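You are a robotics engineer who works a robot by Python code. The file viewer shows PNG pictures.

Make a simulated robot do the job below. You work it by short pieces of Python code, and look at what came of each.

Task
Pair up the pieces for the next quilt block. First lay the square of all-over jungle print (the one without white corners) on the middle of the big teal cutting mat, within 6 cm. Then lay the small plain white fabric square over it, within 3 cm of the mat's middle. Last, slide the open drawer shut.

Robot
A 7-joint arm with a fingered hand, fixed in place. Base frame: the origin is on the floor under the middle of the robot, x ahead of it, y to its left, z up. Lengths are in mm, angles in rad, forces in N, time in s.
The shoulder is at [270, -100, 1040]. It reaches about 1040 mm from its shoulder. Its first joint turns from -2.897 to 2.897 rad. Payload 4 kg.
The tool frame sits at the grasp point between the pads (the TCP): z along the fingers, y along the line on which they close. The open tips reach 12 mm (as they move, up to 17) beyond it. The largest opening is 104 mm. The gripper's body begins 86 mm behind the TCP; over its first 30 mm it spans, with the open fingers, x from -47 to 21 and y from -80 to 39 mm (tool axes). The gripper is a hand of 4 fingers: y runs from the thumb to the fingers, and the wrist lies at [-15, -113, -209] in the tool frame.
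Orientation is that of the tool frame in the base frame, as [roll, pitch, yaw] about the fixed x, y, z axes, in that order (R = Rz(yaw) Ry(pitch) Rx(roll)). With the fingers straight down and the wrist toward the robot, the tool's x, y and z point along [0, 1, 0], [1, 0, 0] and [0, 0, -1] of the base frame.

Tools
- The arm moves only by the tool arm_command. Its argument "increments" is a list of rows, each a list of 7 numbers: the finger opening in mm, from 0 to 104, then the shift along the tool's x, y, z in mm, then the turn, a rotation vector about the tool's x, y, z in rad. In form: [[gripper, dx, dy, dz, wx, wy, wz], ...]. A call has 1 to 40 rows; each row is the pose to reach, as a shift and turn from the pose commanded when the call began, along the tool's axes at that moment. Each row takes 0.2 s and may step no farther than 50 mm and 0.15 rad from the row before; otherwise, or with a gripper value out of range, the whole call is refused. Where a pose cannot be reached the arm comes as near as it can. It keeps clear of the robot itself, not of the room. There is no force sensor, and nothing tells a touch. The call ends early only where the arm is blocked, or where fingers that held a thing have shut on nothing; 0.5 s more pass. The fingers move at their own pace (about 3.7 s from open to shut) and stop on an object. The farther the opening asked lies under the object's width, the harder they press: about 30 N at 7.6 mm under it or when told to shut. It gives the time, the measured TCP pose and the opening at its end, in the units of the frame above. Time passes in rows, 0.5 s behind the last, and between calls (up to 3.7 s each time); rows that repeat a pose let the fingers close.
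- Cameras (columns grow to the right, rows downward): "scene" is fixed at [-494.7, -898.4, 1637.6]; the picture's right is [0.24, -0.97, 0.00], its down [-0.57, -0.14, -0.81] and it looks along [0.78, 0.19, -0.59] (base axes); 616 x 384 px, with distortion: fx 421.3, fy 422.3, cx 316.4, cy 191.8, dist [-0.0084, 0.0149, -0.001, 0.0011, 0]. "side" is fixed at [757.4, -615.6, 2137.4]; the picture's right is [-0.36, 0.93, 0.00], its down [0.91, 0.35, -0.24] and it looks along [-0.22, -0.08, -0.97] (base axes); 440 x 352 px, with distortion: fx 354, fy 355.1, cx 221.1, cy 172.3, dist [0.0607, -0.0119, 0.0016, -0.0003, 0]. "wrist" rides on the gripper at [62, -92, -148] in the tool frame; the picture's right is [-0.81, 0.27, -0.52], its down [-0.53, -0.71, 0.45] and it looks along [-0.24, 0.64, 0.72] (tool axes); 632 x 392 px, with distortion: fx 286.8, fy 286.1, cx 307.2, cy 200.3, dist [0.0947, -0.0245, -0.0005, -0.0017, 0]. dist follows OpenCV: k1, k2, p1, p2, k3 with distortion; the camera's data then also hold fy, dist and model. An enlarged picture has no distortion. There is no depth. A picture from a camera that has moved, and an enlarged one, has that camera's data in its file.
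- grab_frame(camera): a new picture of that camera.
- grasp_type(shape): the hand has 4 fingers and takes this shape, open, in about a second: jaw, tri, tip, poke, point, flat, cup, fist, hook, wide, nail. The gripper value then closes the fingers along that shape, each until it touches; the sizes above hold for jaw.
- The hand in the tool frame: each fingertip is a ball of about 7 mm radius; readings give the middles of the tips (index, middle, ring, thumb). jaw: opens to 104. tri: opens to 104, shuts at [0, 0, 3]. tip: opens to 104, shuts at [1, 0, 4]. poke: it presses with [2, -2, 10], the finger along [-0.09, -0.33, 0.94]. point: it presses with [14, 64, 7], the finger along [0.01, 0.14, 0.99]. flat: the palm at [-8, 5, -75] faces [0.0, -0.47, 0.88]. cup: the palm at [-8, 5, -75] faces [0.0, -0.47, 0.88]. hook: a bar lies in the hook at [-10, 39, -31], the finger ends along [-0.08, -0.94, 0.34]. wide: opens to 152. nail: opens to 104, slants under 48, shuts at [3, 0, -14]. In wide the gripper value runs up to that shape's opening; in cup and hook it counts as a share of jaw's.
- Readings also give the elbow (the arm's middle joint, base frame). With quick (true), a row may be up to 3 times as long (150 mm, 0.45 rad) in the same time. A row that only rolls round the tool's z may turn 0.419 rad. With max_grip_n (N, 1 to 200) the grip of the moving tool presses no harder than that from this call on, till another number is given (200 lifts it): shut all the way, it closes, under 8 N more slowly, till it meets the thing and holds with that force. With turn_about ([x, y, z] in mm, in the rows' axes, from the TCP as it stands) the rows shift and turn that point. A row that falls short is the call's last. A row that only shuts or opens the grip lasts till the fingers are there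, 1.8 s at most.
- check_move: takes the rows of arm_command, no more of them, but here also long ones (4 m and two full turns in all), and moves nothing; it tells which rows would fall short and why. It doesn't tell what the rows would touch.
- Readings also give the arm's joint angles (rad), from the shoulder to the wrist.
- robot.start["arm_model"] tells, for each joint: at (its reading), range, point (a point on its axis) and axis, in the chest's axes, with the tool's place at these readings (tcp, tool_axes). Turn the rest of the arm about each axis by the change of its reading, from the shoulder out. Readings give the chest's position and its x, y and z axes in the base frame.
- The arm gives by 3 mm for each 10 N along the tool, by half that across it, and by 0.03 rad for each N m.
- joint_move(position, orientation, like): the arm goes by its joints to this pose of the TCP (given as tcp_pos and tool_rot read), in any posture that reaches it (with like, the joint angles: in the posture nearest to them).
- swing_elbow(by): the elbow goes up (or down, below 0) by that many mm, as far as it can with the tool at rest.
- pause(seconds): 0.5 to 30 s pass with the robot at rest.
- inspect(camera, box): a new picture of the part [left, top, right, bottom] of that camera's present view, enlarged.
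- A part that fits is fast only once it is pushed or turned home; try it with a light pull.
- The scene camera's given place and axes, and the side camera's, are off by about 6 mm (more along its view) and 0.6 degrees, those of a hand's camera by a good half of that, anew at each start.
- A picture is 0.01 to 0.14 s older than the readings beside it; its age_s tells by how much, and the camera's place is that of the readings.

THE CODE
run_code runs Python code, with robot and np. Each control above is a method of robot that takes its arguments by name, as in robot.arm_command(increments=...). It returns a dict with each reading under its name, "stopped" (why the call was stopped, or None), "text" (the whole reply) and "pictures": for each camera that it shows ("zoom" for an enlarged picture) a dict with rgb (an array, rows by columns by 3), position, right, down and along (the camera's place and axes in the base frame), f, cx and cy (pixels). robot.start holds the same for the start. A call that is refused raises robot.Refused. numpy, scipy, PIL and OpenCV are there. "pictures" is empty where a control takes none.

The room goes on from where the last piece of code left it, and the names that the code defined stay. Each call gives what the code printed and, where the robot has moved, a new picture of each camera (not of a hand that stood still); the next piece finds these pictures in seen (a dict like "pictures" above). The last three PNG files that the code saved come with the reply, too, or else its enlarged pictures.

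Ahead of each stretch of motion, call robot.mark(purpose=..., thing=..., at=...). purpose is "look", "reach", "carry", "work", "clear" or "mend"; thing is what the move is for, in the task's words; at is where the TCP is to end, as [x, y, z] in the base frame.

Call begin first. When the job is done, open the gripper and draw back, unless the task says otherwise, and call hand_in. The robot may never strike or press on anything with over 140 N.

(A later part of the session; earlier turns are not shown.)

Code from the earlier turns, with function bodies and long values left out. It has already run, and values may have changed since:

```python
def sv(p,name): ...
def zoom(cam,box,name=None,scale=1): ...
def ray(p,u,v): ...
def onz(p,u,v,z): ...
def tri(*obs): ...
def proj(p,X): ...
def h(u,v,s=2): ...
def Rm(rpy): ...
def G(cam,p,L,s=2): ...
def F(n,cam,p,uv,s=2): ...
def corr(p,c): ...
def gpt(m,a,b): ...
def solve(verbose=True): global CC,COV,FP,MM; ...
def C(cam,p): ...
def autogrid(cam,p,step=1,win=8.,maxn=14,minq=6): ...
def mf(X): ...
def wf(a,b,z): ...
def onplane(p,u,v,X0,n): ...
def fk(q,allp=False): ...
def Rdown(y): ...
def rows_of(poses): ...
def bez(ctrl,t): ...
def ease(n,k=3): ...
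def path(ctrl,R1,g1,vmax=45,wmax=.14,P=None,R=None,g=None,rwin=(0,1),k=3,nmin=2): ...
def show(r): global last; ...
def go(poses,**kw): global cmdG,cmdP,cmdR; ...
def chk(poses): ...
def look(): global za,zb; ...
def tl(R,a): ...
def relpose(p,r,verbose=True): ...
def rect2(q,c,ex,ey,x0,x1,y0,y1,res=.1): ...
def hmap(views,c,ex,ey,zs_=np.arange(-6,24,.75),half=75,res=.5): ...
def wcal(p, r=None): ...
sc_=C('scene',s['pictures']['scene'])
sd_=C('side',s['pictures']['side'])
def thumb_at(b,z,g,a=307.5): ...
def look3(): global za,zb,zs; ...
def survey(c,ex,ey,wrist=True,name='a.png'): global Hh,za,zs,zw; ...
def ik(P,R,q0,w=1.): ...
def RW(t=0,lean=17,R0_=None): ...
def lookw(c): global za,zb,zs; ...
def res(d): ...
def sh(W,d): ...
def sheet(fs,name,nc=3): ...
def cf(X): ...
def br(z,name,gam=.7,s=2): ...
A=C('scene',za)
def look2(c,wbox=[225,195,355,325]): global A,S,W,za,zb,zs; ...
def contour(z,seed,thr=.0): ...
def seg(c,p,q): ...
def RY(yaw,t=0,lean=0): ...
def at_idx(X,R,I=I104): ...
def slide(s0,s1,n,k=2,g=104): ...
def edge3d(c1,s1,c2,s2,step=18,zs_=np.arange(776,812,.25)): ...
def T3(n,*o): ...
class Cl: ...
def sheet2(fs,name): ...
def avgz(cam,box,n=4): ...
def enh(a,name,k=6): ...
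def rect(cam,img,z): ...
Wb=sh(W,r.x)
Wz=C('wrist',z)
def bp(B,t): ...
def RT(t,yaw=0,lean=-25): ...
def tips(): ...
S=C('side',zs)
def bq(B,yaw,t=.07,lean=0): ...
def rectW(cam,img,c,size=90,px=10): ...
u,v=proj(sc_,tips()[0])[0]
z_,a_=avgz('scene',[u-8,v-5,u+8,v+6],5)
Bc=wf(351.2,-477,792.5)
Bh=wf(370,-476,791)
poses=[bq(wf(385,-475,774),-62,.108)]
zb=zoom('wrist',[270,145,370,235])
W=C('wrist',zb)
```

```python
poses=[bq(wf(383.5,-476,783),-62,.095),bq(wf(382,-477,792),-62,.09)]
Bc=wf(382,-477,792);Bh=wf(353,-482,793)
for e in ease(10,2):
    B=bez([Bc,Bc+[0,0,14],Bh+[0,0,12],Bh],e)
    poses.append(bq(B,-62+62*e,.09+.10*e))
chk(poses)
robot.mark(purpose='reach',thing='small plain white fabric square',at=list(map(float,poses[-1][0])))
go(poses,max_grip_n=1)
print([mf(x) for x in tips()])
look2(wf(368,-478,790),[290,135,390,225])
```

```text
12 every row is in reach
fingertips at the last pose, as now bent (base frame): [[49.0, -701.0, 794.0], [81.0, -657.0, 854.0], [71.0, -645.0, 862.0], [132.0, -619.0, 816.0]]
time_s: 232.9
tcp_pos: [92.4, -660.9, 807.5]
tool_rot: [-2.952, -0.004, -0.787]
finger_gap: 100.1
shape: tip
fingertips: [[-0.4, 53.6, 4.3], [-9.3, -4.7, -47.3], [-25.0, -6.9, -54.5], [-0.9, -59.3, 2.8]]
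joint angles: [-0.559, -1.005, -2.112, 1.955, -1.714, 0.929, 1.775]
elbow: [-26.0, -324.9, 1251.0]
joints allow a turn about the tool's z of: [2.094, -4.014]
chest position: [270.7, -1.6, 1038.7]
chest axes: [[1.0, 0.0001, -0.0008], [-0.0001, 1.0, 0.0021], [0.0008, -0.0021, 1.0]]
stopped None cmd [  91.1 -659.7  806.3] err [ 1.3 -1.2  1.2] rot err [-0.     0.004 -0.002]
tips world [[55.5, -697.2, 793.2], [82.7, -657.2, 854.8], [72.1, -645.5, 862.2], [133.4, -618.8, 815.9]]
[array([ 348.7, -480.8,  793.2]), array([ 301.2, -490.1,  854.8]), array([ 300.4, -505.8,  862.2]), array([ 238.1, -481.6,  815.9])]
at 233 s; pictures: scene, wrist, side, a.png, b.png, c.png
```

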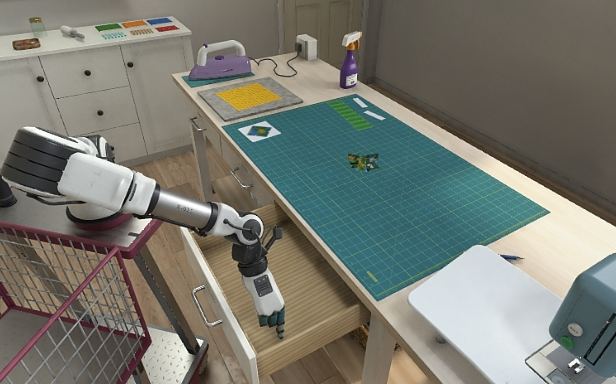

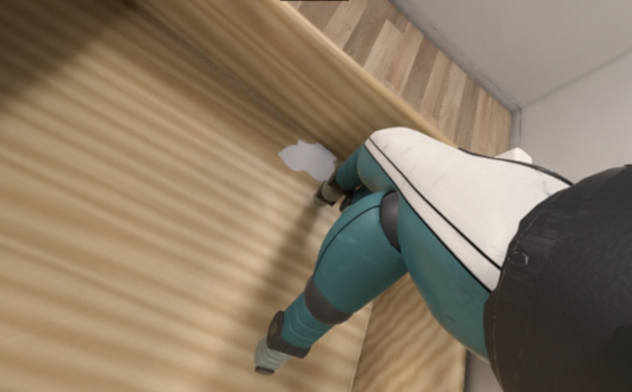

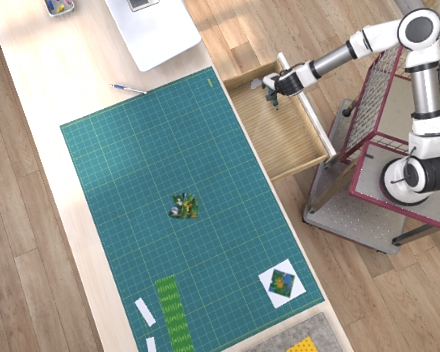

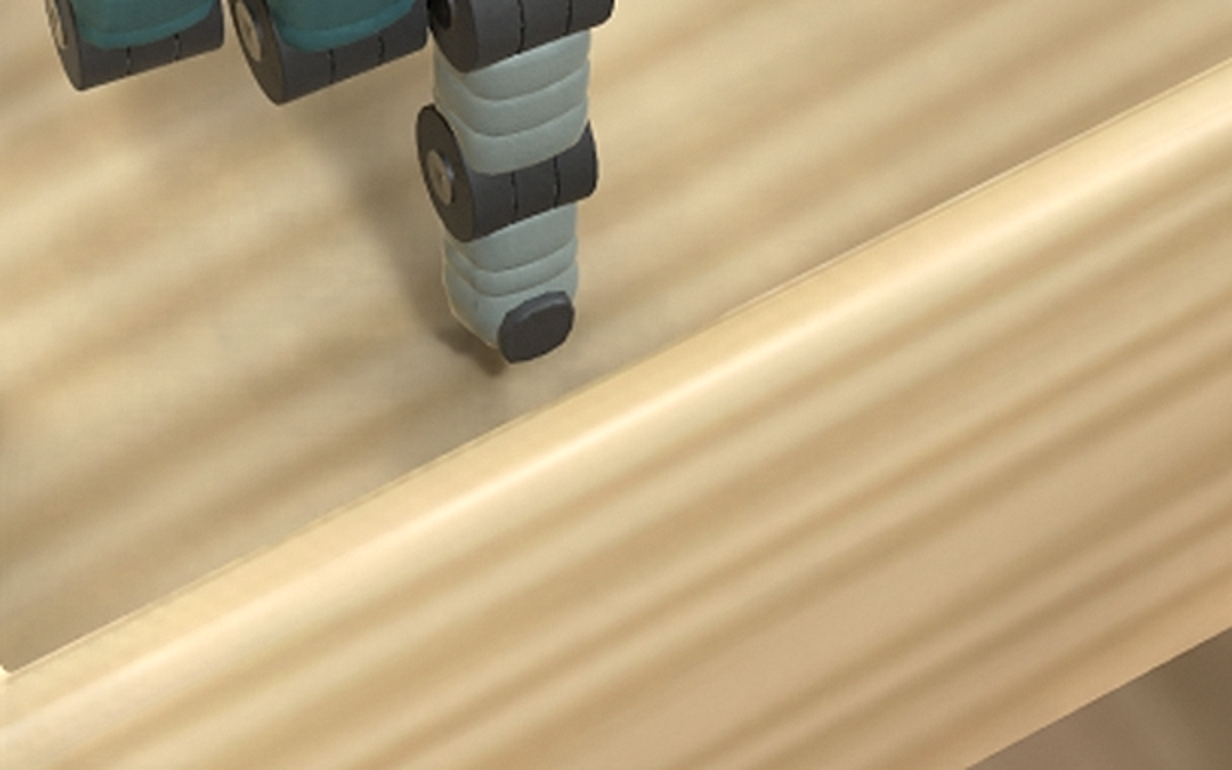

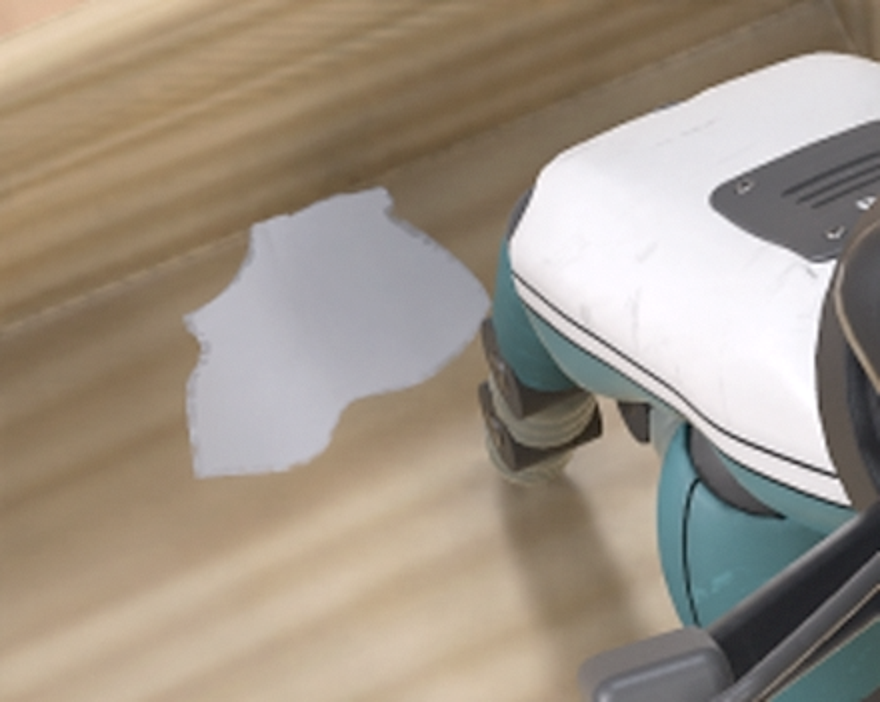

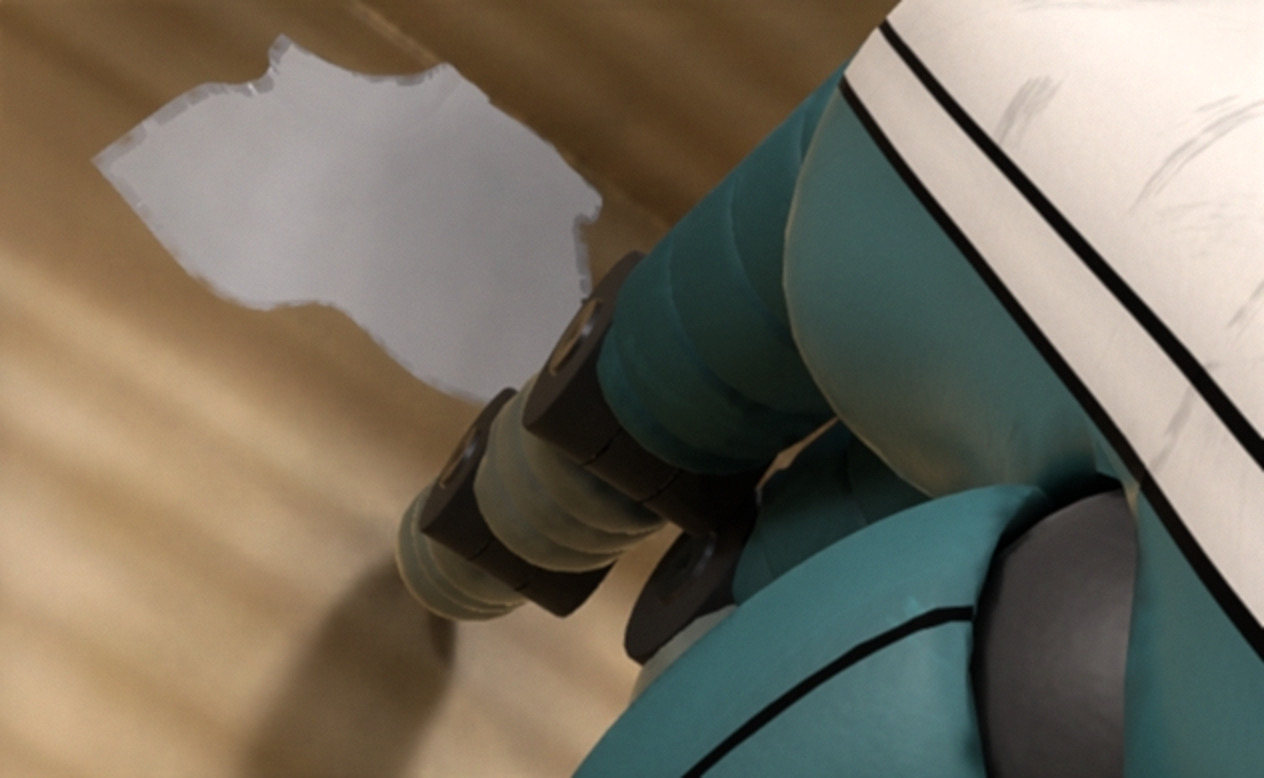

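```python
for n,p in dict(left=(196,477),spike=(185,319),f3=(252,225),f2=(330,197),f1=(385,187),bot=(491,305),r1=(455,357),r2=(415,385),r3=(380,393),notch=(346,404),lobeL=(322,452),w1=(100,296),w2=(700,52),front=(858,60)).items():
    print('S',n,mf(onz(S,*h(*p),782.1)).round(1))
T3('left',(S,196,477),(W,92,160));T3('spike',(S,185,319),(W,283,35));T3('f3',(S,252,225),(W,447,63));T3('f1',(S,385,187),(W,601,196));T3('notch',(S,346,404),(W,328,305))
# nail corners in the scene picture
u,v=proj(sc_,tips()[0])[0]
z_,a_=avgz('scene',[u-12,v-10,u+12,v+6],4);br(dict(rgb=a_),'a.png',.7);Az=C('scene',z_)
u2,v2=proj(sd_,tips()[0])[0]
z3_,a3=avgz('side',[u2-8,v2-7,u2+6,v2+5],4);br(dict(rgb=a3),'b.png',.7);Sz=C('side',z3_)
z2_,a2=avgz('wrist',[305,170,355,215],4);br(dict(rgb=a2),'c.png',.6);Wz2=C('wrist',z2_)
```

```text
S left [ 369.3 -436.5  782.1]
S spike [ 394.1 -446.2  782.1]
S f3 [ 404.3 -462.4  782.1]
S f2 [ 403.7 -475.4  782.1]
S f1 [ 401.8 -483.9  782.1]
S bot [ 377.1 -490.3  782.1]
S r1 [ 371.4 -481.5  782.1]
S r2 [ 369.7 -473.8  782.1]
S r3 [ 370.6 -468.3  782.1]
S notch [ 371.1 -462.8  782.1]
S lobeL [ 365.3 -456.   782.1]
S w1 [ 402.9 -435.9  782.1]
S w2 [ 402.9 -538.5  782.1]
S front [ 391.8 -560.3  782.1]
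left [ 368.  -435.5  784.7] [0.3, 0.3]
spike [ 392.5 -445.   785.7] [0.1, 0.1]
f3 [ 403.3 -461.4  784.2] [0.3, 0.3]
f1 [ 400.8 -482.6  784.2] [0.6, 0.6]
notch [ 370.3 -462.   783.6] [0.3, 0.3]
at 233 s; pictures: a.png, b.png, c.png
```

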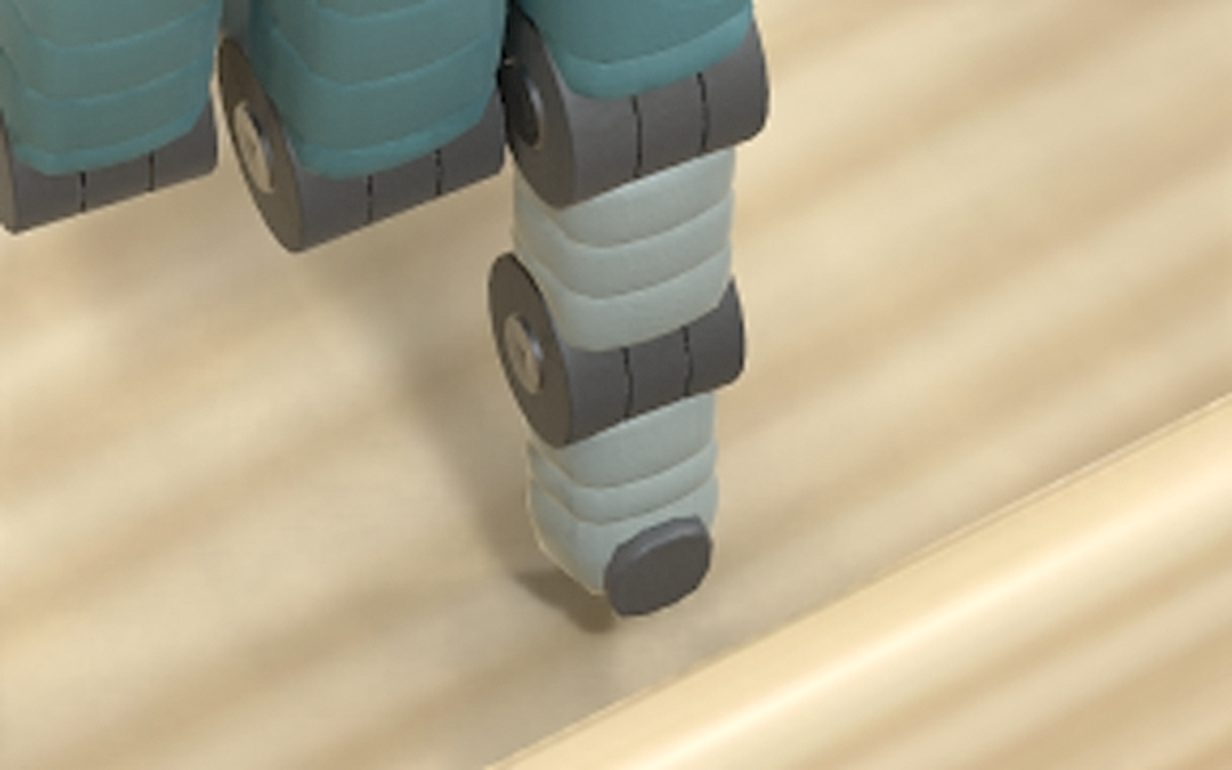

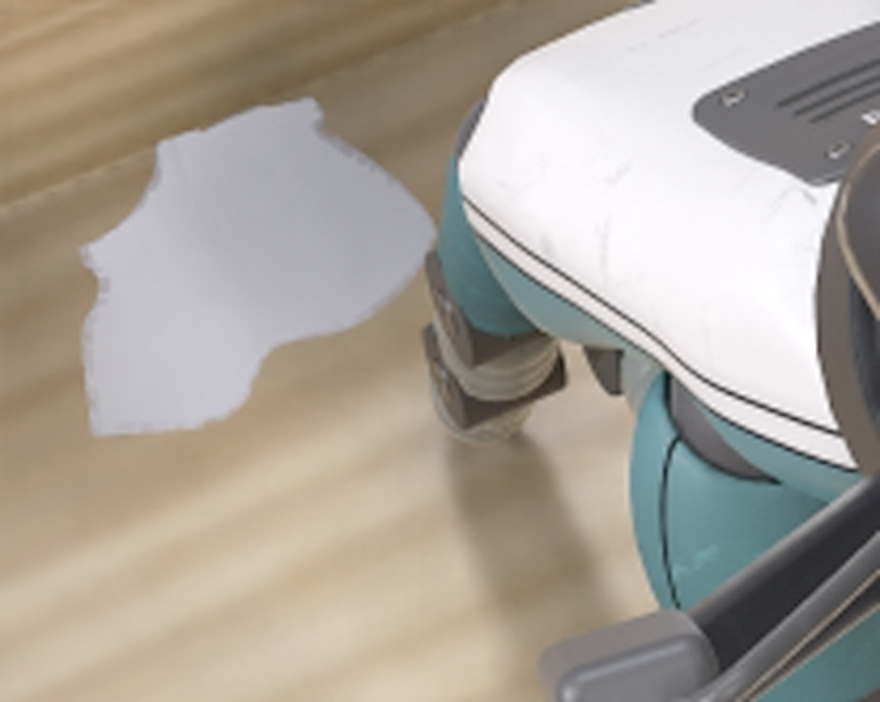

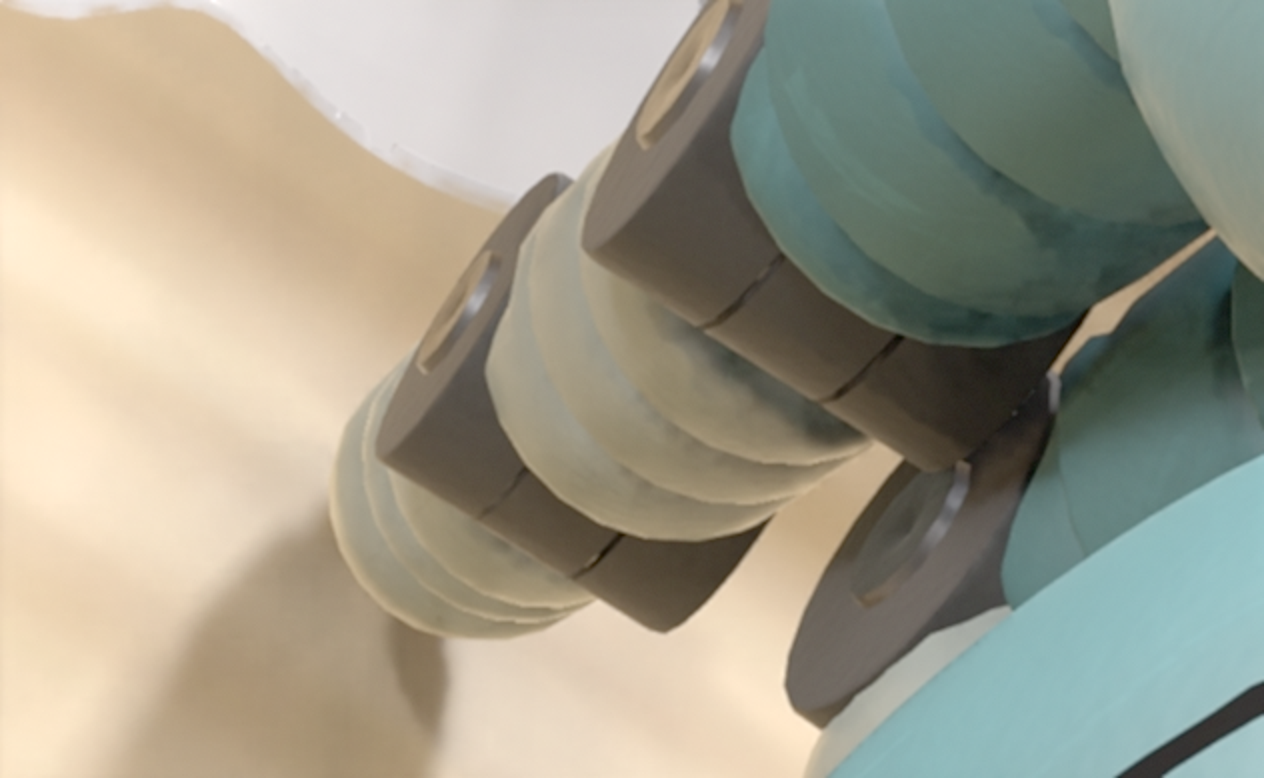

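```python
Bc=wf(353,-482,793);B0=wf(384,-466,786.3);B1=wf(289,-468,786.3)
poses=[]
for e in ease(5,2):
    poses.append(bq(bez([Bc,Bc+[0,0,5],B0+[0,0,14],B0+[0,0,4]],e),0,.19-.12*e))
poses.append(bq(B0,0,.07))
poses+=[bq(B0+(B1-B0)*e,0,.07) for e in ease(10,2)]
poses.append(bq(B1+[0,0,6],0,.07))
Bc=B1+[0,0,6];Bh=wf(258,-467,792)
for e in ease(7,2):
    poses.append(bq(bez([Bc,Bc+[0,0,8],Bh+[0,0,8],Bh],e),0,.07+.59*e))
chk(poses)
robot.mark(purpose='mend',thing='small plain white fabric square',at=list(map(float,poses[-1][0])))
go(poses,max_grip_n=1)
print([mf(x) for x in tips()])
look2(wf(275,-467,786),[290,135,390,225])
```

```text
24 every row is in reach
fingertips at the last pose, as now bent (base frame): [[132.0, -641.0, 794.0], [136.0, -624.0, 869.0], [123.0, -614.0, 877.0], [194.0, -578.0, 864.0]]
time_s: 238.1
tcp_pos: [160.8, -612.1, 828.1]
tool_rot: [-2.484, -0.003, -0.786]
finger_gap: 103.3
shape: tip
fingertips: [[0.4, 58.2, 2.2], [-9.3, -4.7, -47.3], [-25.0, -6.9, -54.5], [-0.9, -59.3, 2.8]]
joint angles: [-0.52, -1.1, -1.951, 1.848, -1.161, 1.108, 1.393]
elbow: [-46.1, -322.7, 1218.0]
joints allow a turn about the tool's z of: [1.92, -3.142]
chest position: [270.7, -1.7, 1038.7]
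chest axes: [[1.0, 0.0001, -0.0008], [-0.0001, 1.0, 0.0021], [0.0008, -0.0021, 1.0]]
stopped None cmd [ 160.5 -611.9  829.2] err [ 0.3 -0.2 -1.1] rot err [-0.002  0.001 -0.004]
tips world [[129.5, -644.1, 790.8], [136.3, -623.2, 868.4], [123.3, -614.0, 875.4], [194.5, -577.0, 862.1]]
[array([ 258.7, -466.3,  790.8]), array([ 239.2, -476.3,  868.4]), array([ 241.9, -492. ,  875.4]), array([ 165.3, -468.1,  862.1])]
at 238 s; pictures: scene, wrist, side, a.png, b.png, c.png
```

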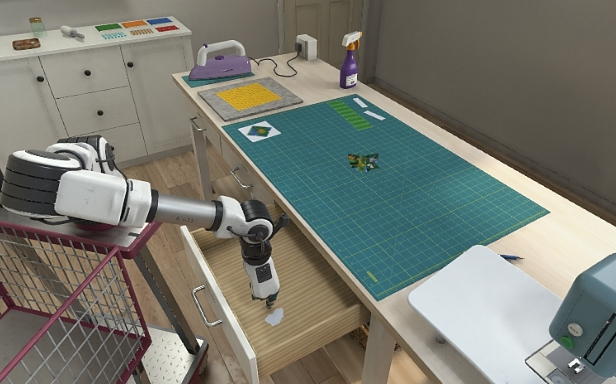

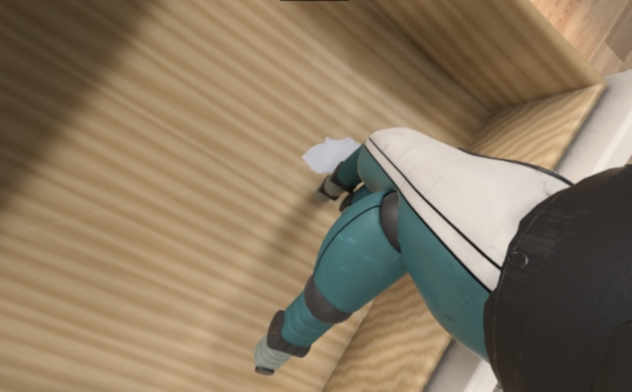

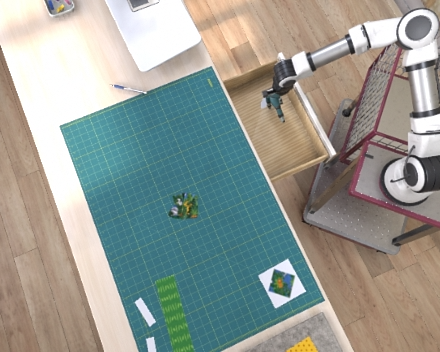

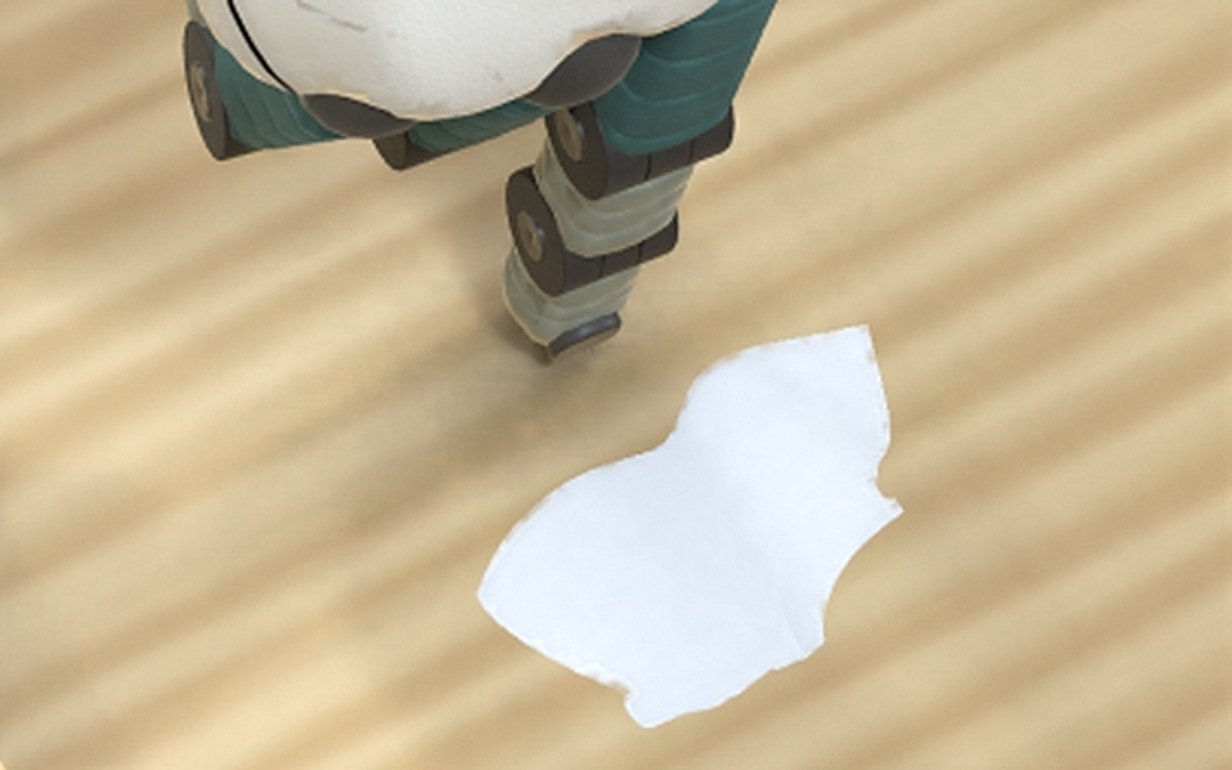

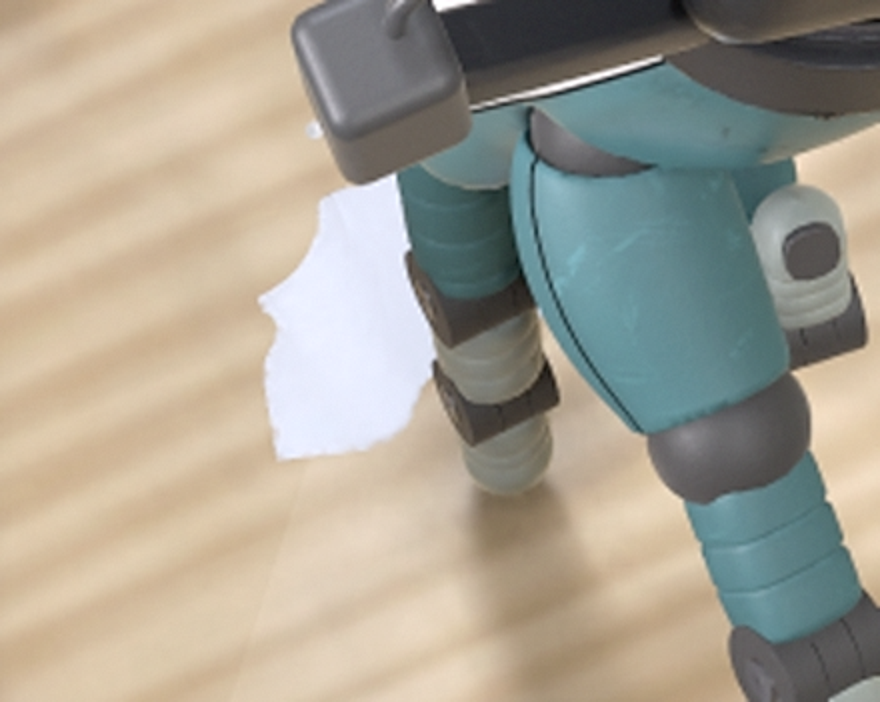

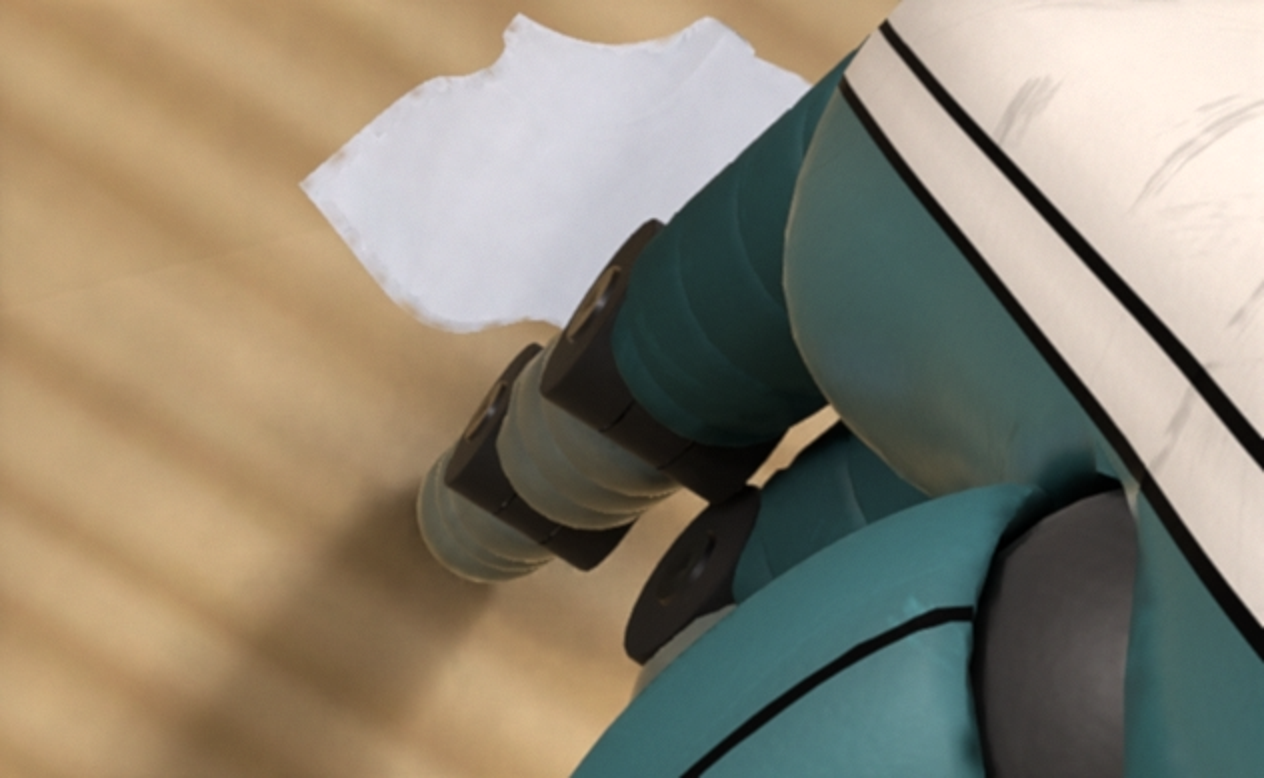

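```python
for n,p in dict(left=(866,325),spike=(903,511),f3=(822,645),f1=(645,727),bot=(477,595),r2=(590,469),r3=(635,456),notch=(668,438),lobeL=(710,370)).items():
    print('A',n,mf(onz(A,*h(*p),782.1)).round(1))
T3('left',(A,866,325),(S,277,460));T3('spike',(A,903,511),(S,258,300));T3('f3',(A,822,645),(S,320,203))
c=wf(297,-467,782);u,v=proj(sc_,c)[0]
z_,a_=avgz('scene',[u-16,v-10,u+16,v+10],10);enh(a_,'a.png',8)
z2_,a2=avgz('wrist',[295,128,370,185],8);enh(a2,'b.png',6)
```

```text
A left [ 274.9 -437.9  782.1]
A spike [ 299.5 -446.1  782.1]
A f3 [ 310.7 -461.9  782.1]
A f1 [ 310.3 -483.3  782.1]
A bot [ 285.6 -491.5  782.1]
A r2 [ 276.8 -473.4  782.1]
A r3 [ 277.8 -468.3  782.1]
A notch [ 277.5 -464.1  782.1]
A lobeL [ 271.5 -455.8  782.1]
left [ 274.8 -437.7  781.8] [0.0, 0.0]
spike [ 299.6 -446.1  782.2] [0.1, 0.1]
f3 [ 310.4 -461.9  781.7] [0.0, 0.0]
at 238 s; pictures: a.png, b.png
```

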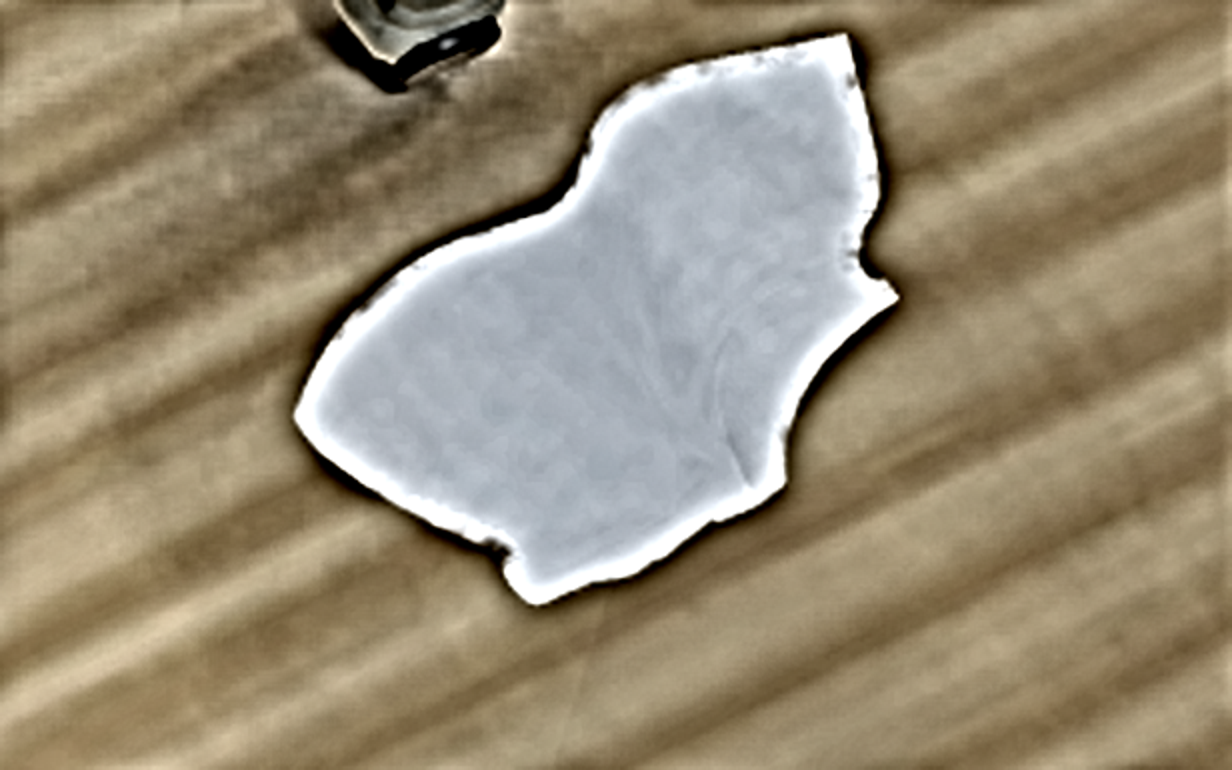

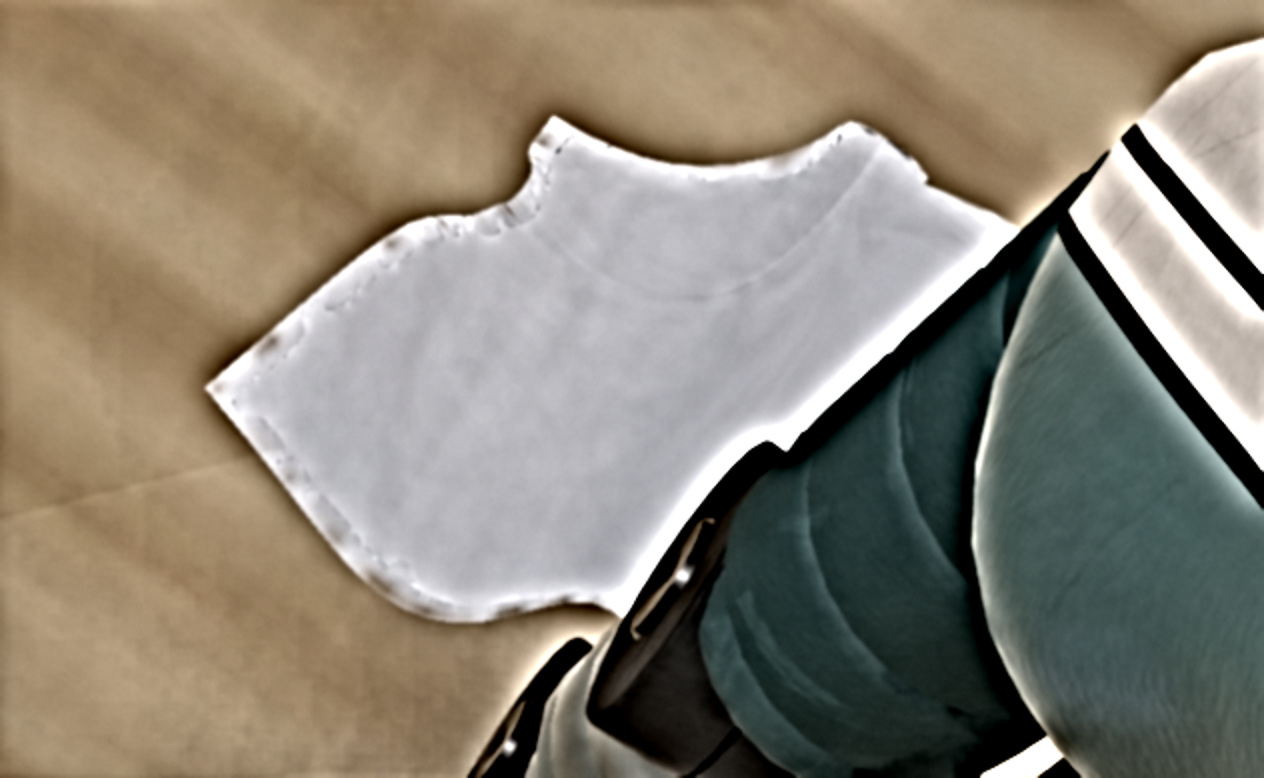

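```python
seq=[(260,791.3,.56),(262,790,.46),(264,788,.42),(267,787,.42),(271,786.6,.42),(275,786.6,.42),(277,786.6,.42)]
poses=[bq(wf(a_,-467.5,z_),0,t_) for a_,z_,t_ in seq]
robot.mark(purpose='work',thing='small plain white fabric square',at=list(map(float,poses[-1][0])))
go(poses,max_grip_n=1)
print([mf(x) for x in tips()])
look2(wf(290,-467,786),[290,135,390,225])
u,v=proj(sc_,wf(282,-467,785))[0]
z_,a_=avgz('scene',[u-12,v-8,u+12,v+7],4);br(dict(rgb=a_),'c.png',.7);Az=C('scene',z_)
```

```text
time_s: 239.9
tcp_pos: [151.4, -622.0, 813.8]
tool_rot: [-2.735, 0.0, -0.784]
finger_gap: 97.0
shape: tip
fingertips: [[0.4, 58.2, 2.2], [-9.3, -4.7, -47.3], [-25.0, -6.9, -54.5], [-0.9, -59.3, 2.8]]
joint angles: [-0.559, -1.005, -2.042, 1.983, -1.44, 0.965, 1.651]
elbow: [-24.1, -326.2, 1255.0]
joints allow a turn about the tool's z of: [2.094, -3.491]
chest position: [270.7, -1.1, 1038.7]
chest axes: [[1.0, 0.0, -0.0009], [0.0, 1.0, 0.0016], [0.0009, -0.0016, 1.0]]
stopped None cmd [ 152.  -619.6  812.3] err [-0.6 -2.4  1.5] rot err [-0.013 -0.002 -0.004]
tips world [[114.6, -659.5, 788.8], [134.7, -625.6, 859.1], [123.0, -615.1, 866.6], [190.0, -582.0, 834.7]]
[array([ 280.2, -465.9,  788.8]), array([ 242.1, -475.8,  859.1]), array([ 243. , -491.5,  866.6]), array([ 172.1, -467.7,  834.7])]
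at 240 s; pictures: scene, wrist, side, a.png, b.png, c.png
```

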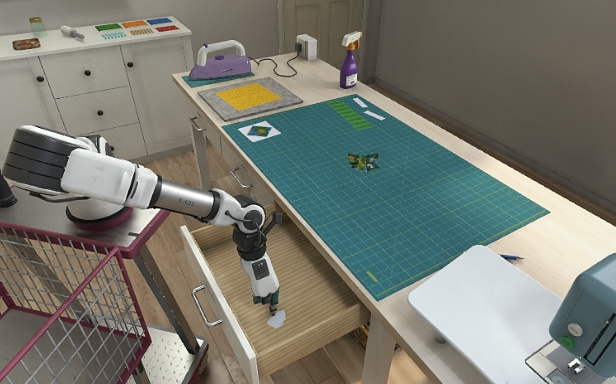

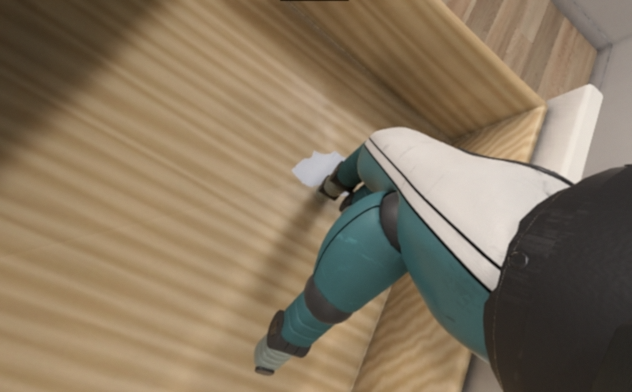

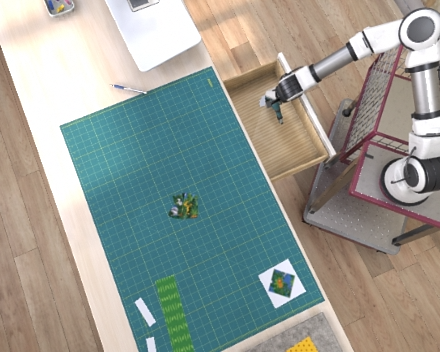

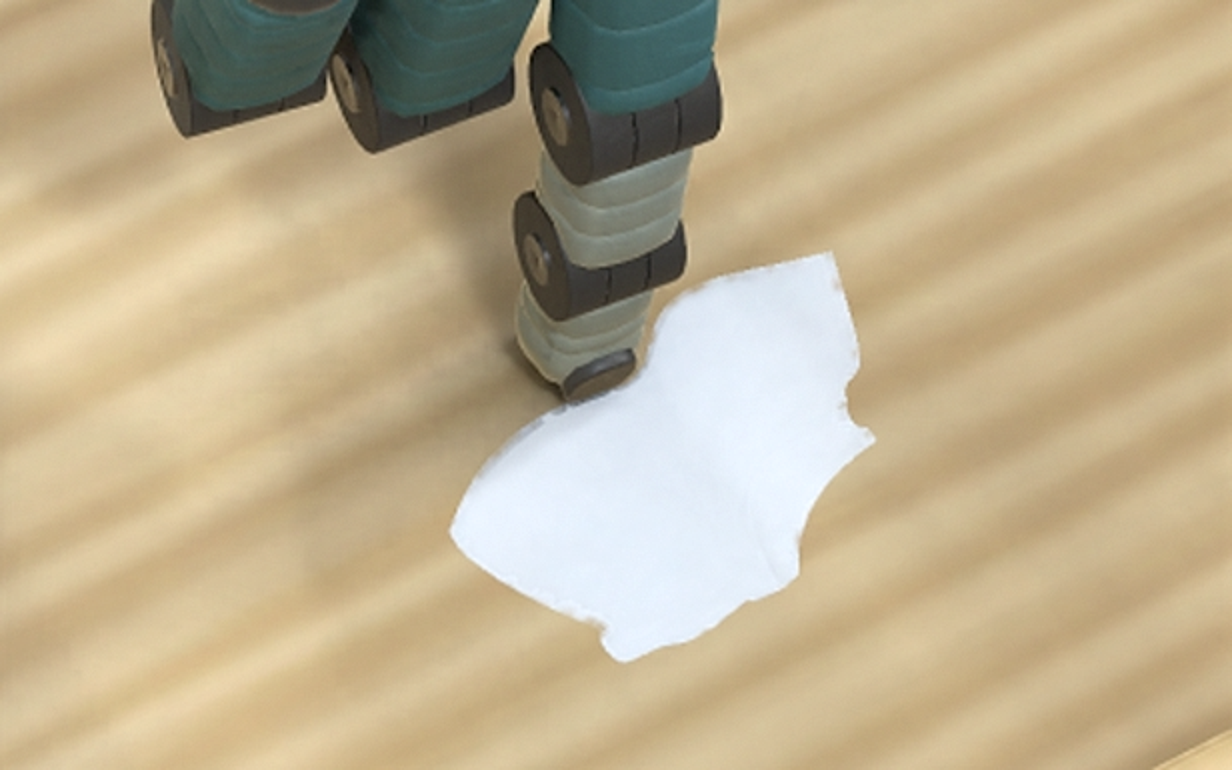

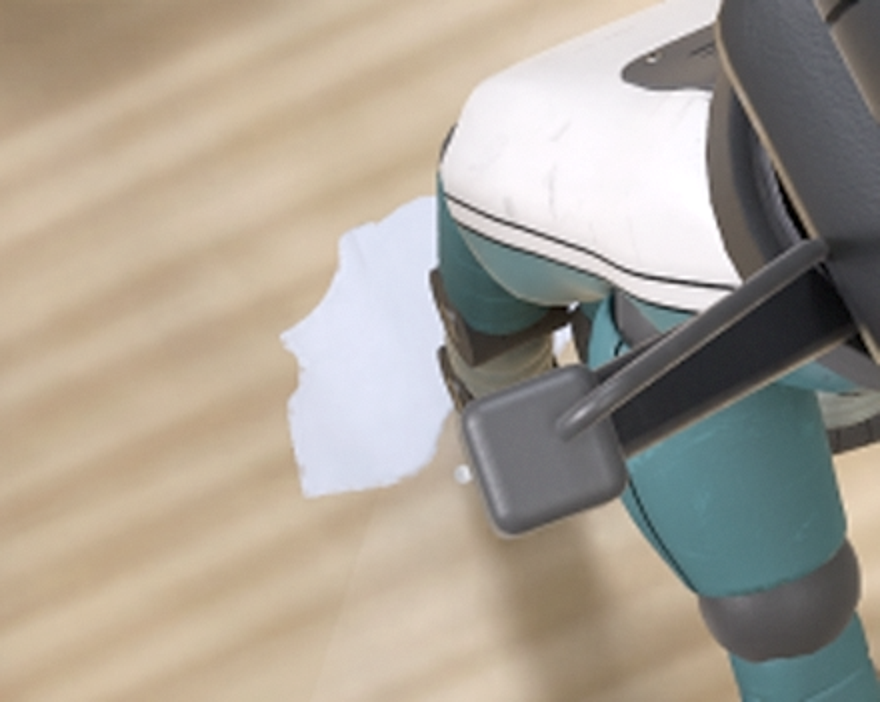

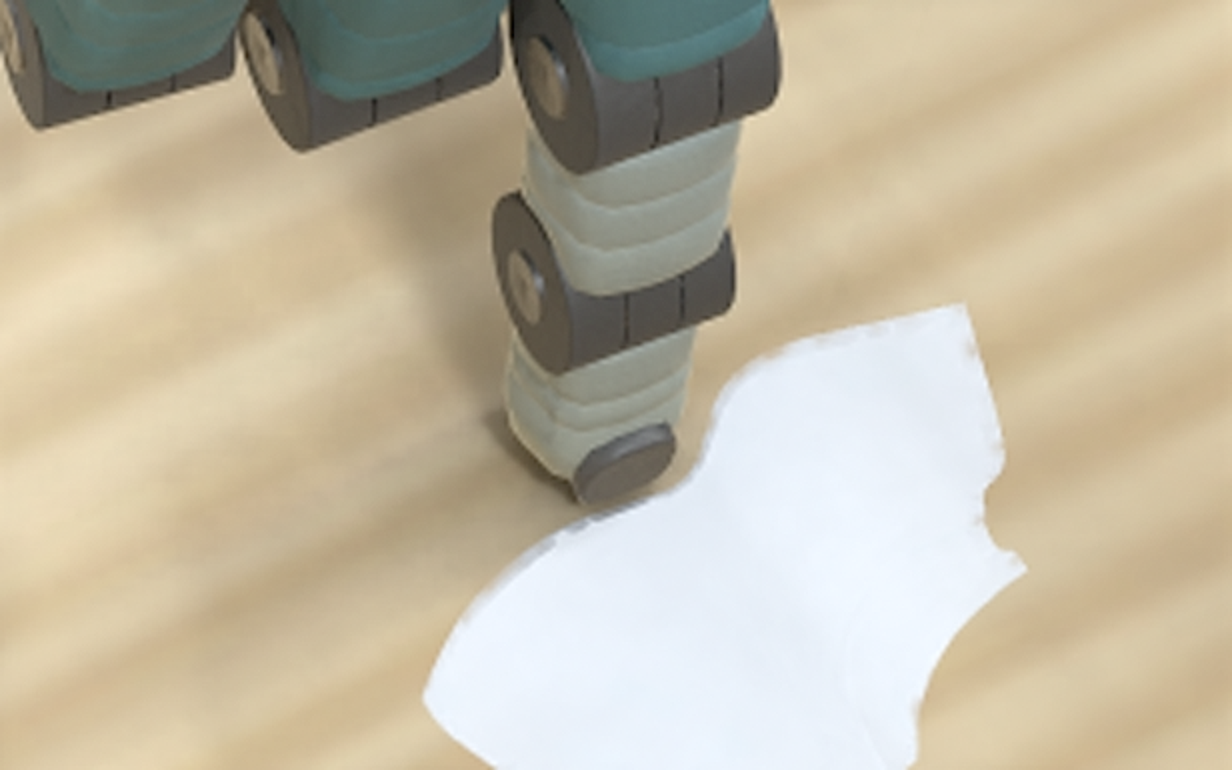

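```python
pre={}
for n,p in dict(left=(832,252),spike=(875,438),f1=(625,662),bot=(450,532),edge=(605,395),notch=(640,372)).items():
    pre[n]=mf(onz(A,*h(*p),782.1));print('A',n,pre[n].round(1))
print('ball',mf(onz(A,*h(577,326),788.3)),'later',mf(onz(Az,*h(595,405),788.3)))
seq=[(281,786.6,.45),(288,787.5,.46),(297,790,.44),(306,793.5,.40),(314,797,.36),(319,799.5,.33)]
poses=[bq(wf(a_,-467.5,z_),0,t_) for a_,z_,t_ in seq]
robot.mark(purpose='work',thing='small plain white fabric square',at=list(map(float,poses[-1][0])))
go(poses,max_grip_n=1)
print([mf(x) for x in tips()])
look2(wf(318,-467,788),[280,150,380,240])
```

```text
A left [ 281.4 -437.2  782.1]
A spike [ 306.1 -444.9  782.1]
A f1 [ 318.1 -481.7  782.1]
A bot [ 293.4 -490.6  782.1]
A edge [ 285.8 -468.   782.1]
A notch [ 285.  -463.2  782.1]
ball [ 280.3 -468.4  788.3] later [ 281.3 -468.5  788.3]
time_s: 242.0
tcp_pos: [123.6, -647.4, 820.8]
tool_rot: [-2.811, -0.003, -0.786]
finger_gap: 103.6
shape: tip
fingertips: [[-0.4, 58.7, 2.5], [-9.3, -4.7, -47.3], [-25.0, -6.9, -54.5], [-0.4, -60.3, 1.8]]
joint angles: [-0.565, -1.0, -2.063, 1.925, -1.491, 0.956, 1.634]
elbow: [-21.8, -328.9, 1251.2]
joints allow a turn about the tool's z of: [2.094, -3.316]
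chest position: [270.7, -1.7, 1038.7]
chest axes: [[1.0, 0.0, -0.0009], [0.0, 1.0, 0.0021], [0.0009, -0.0021, 1.0]]
stopped None cmd [ 123.7 -647.8  820.5] err [-0.1  0.4  0.3] rot err [ 0.001  0.002 -0.003]
tips world [[84.7, -685.8, 799.4], [109.2, -648.4, 867.0], [97.9, -637.5, 874.5], [164.0, -606.4, 838.7]]
[array([ 320. , -468.4,  799.4]), array([ 276.2, -477.6,  867. ]), array([ 276.5, -493.3,  874.5]), array([ 207.6, -468.7,  838.7])]
at 242 s; pictures: scene, wrist, side, a.png, b.png, c.png
```

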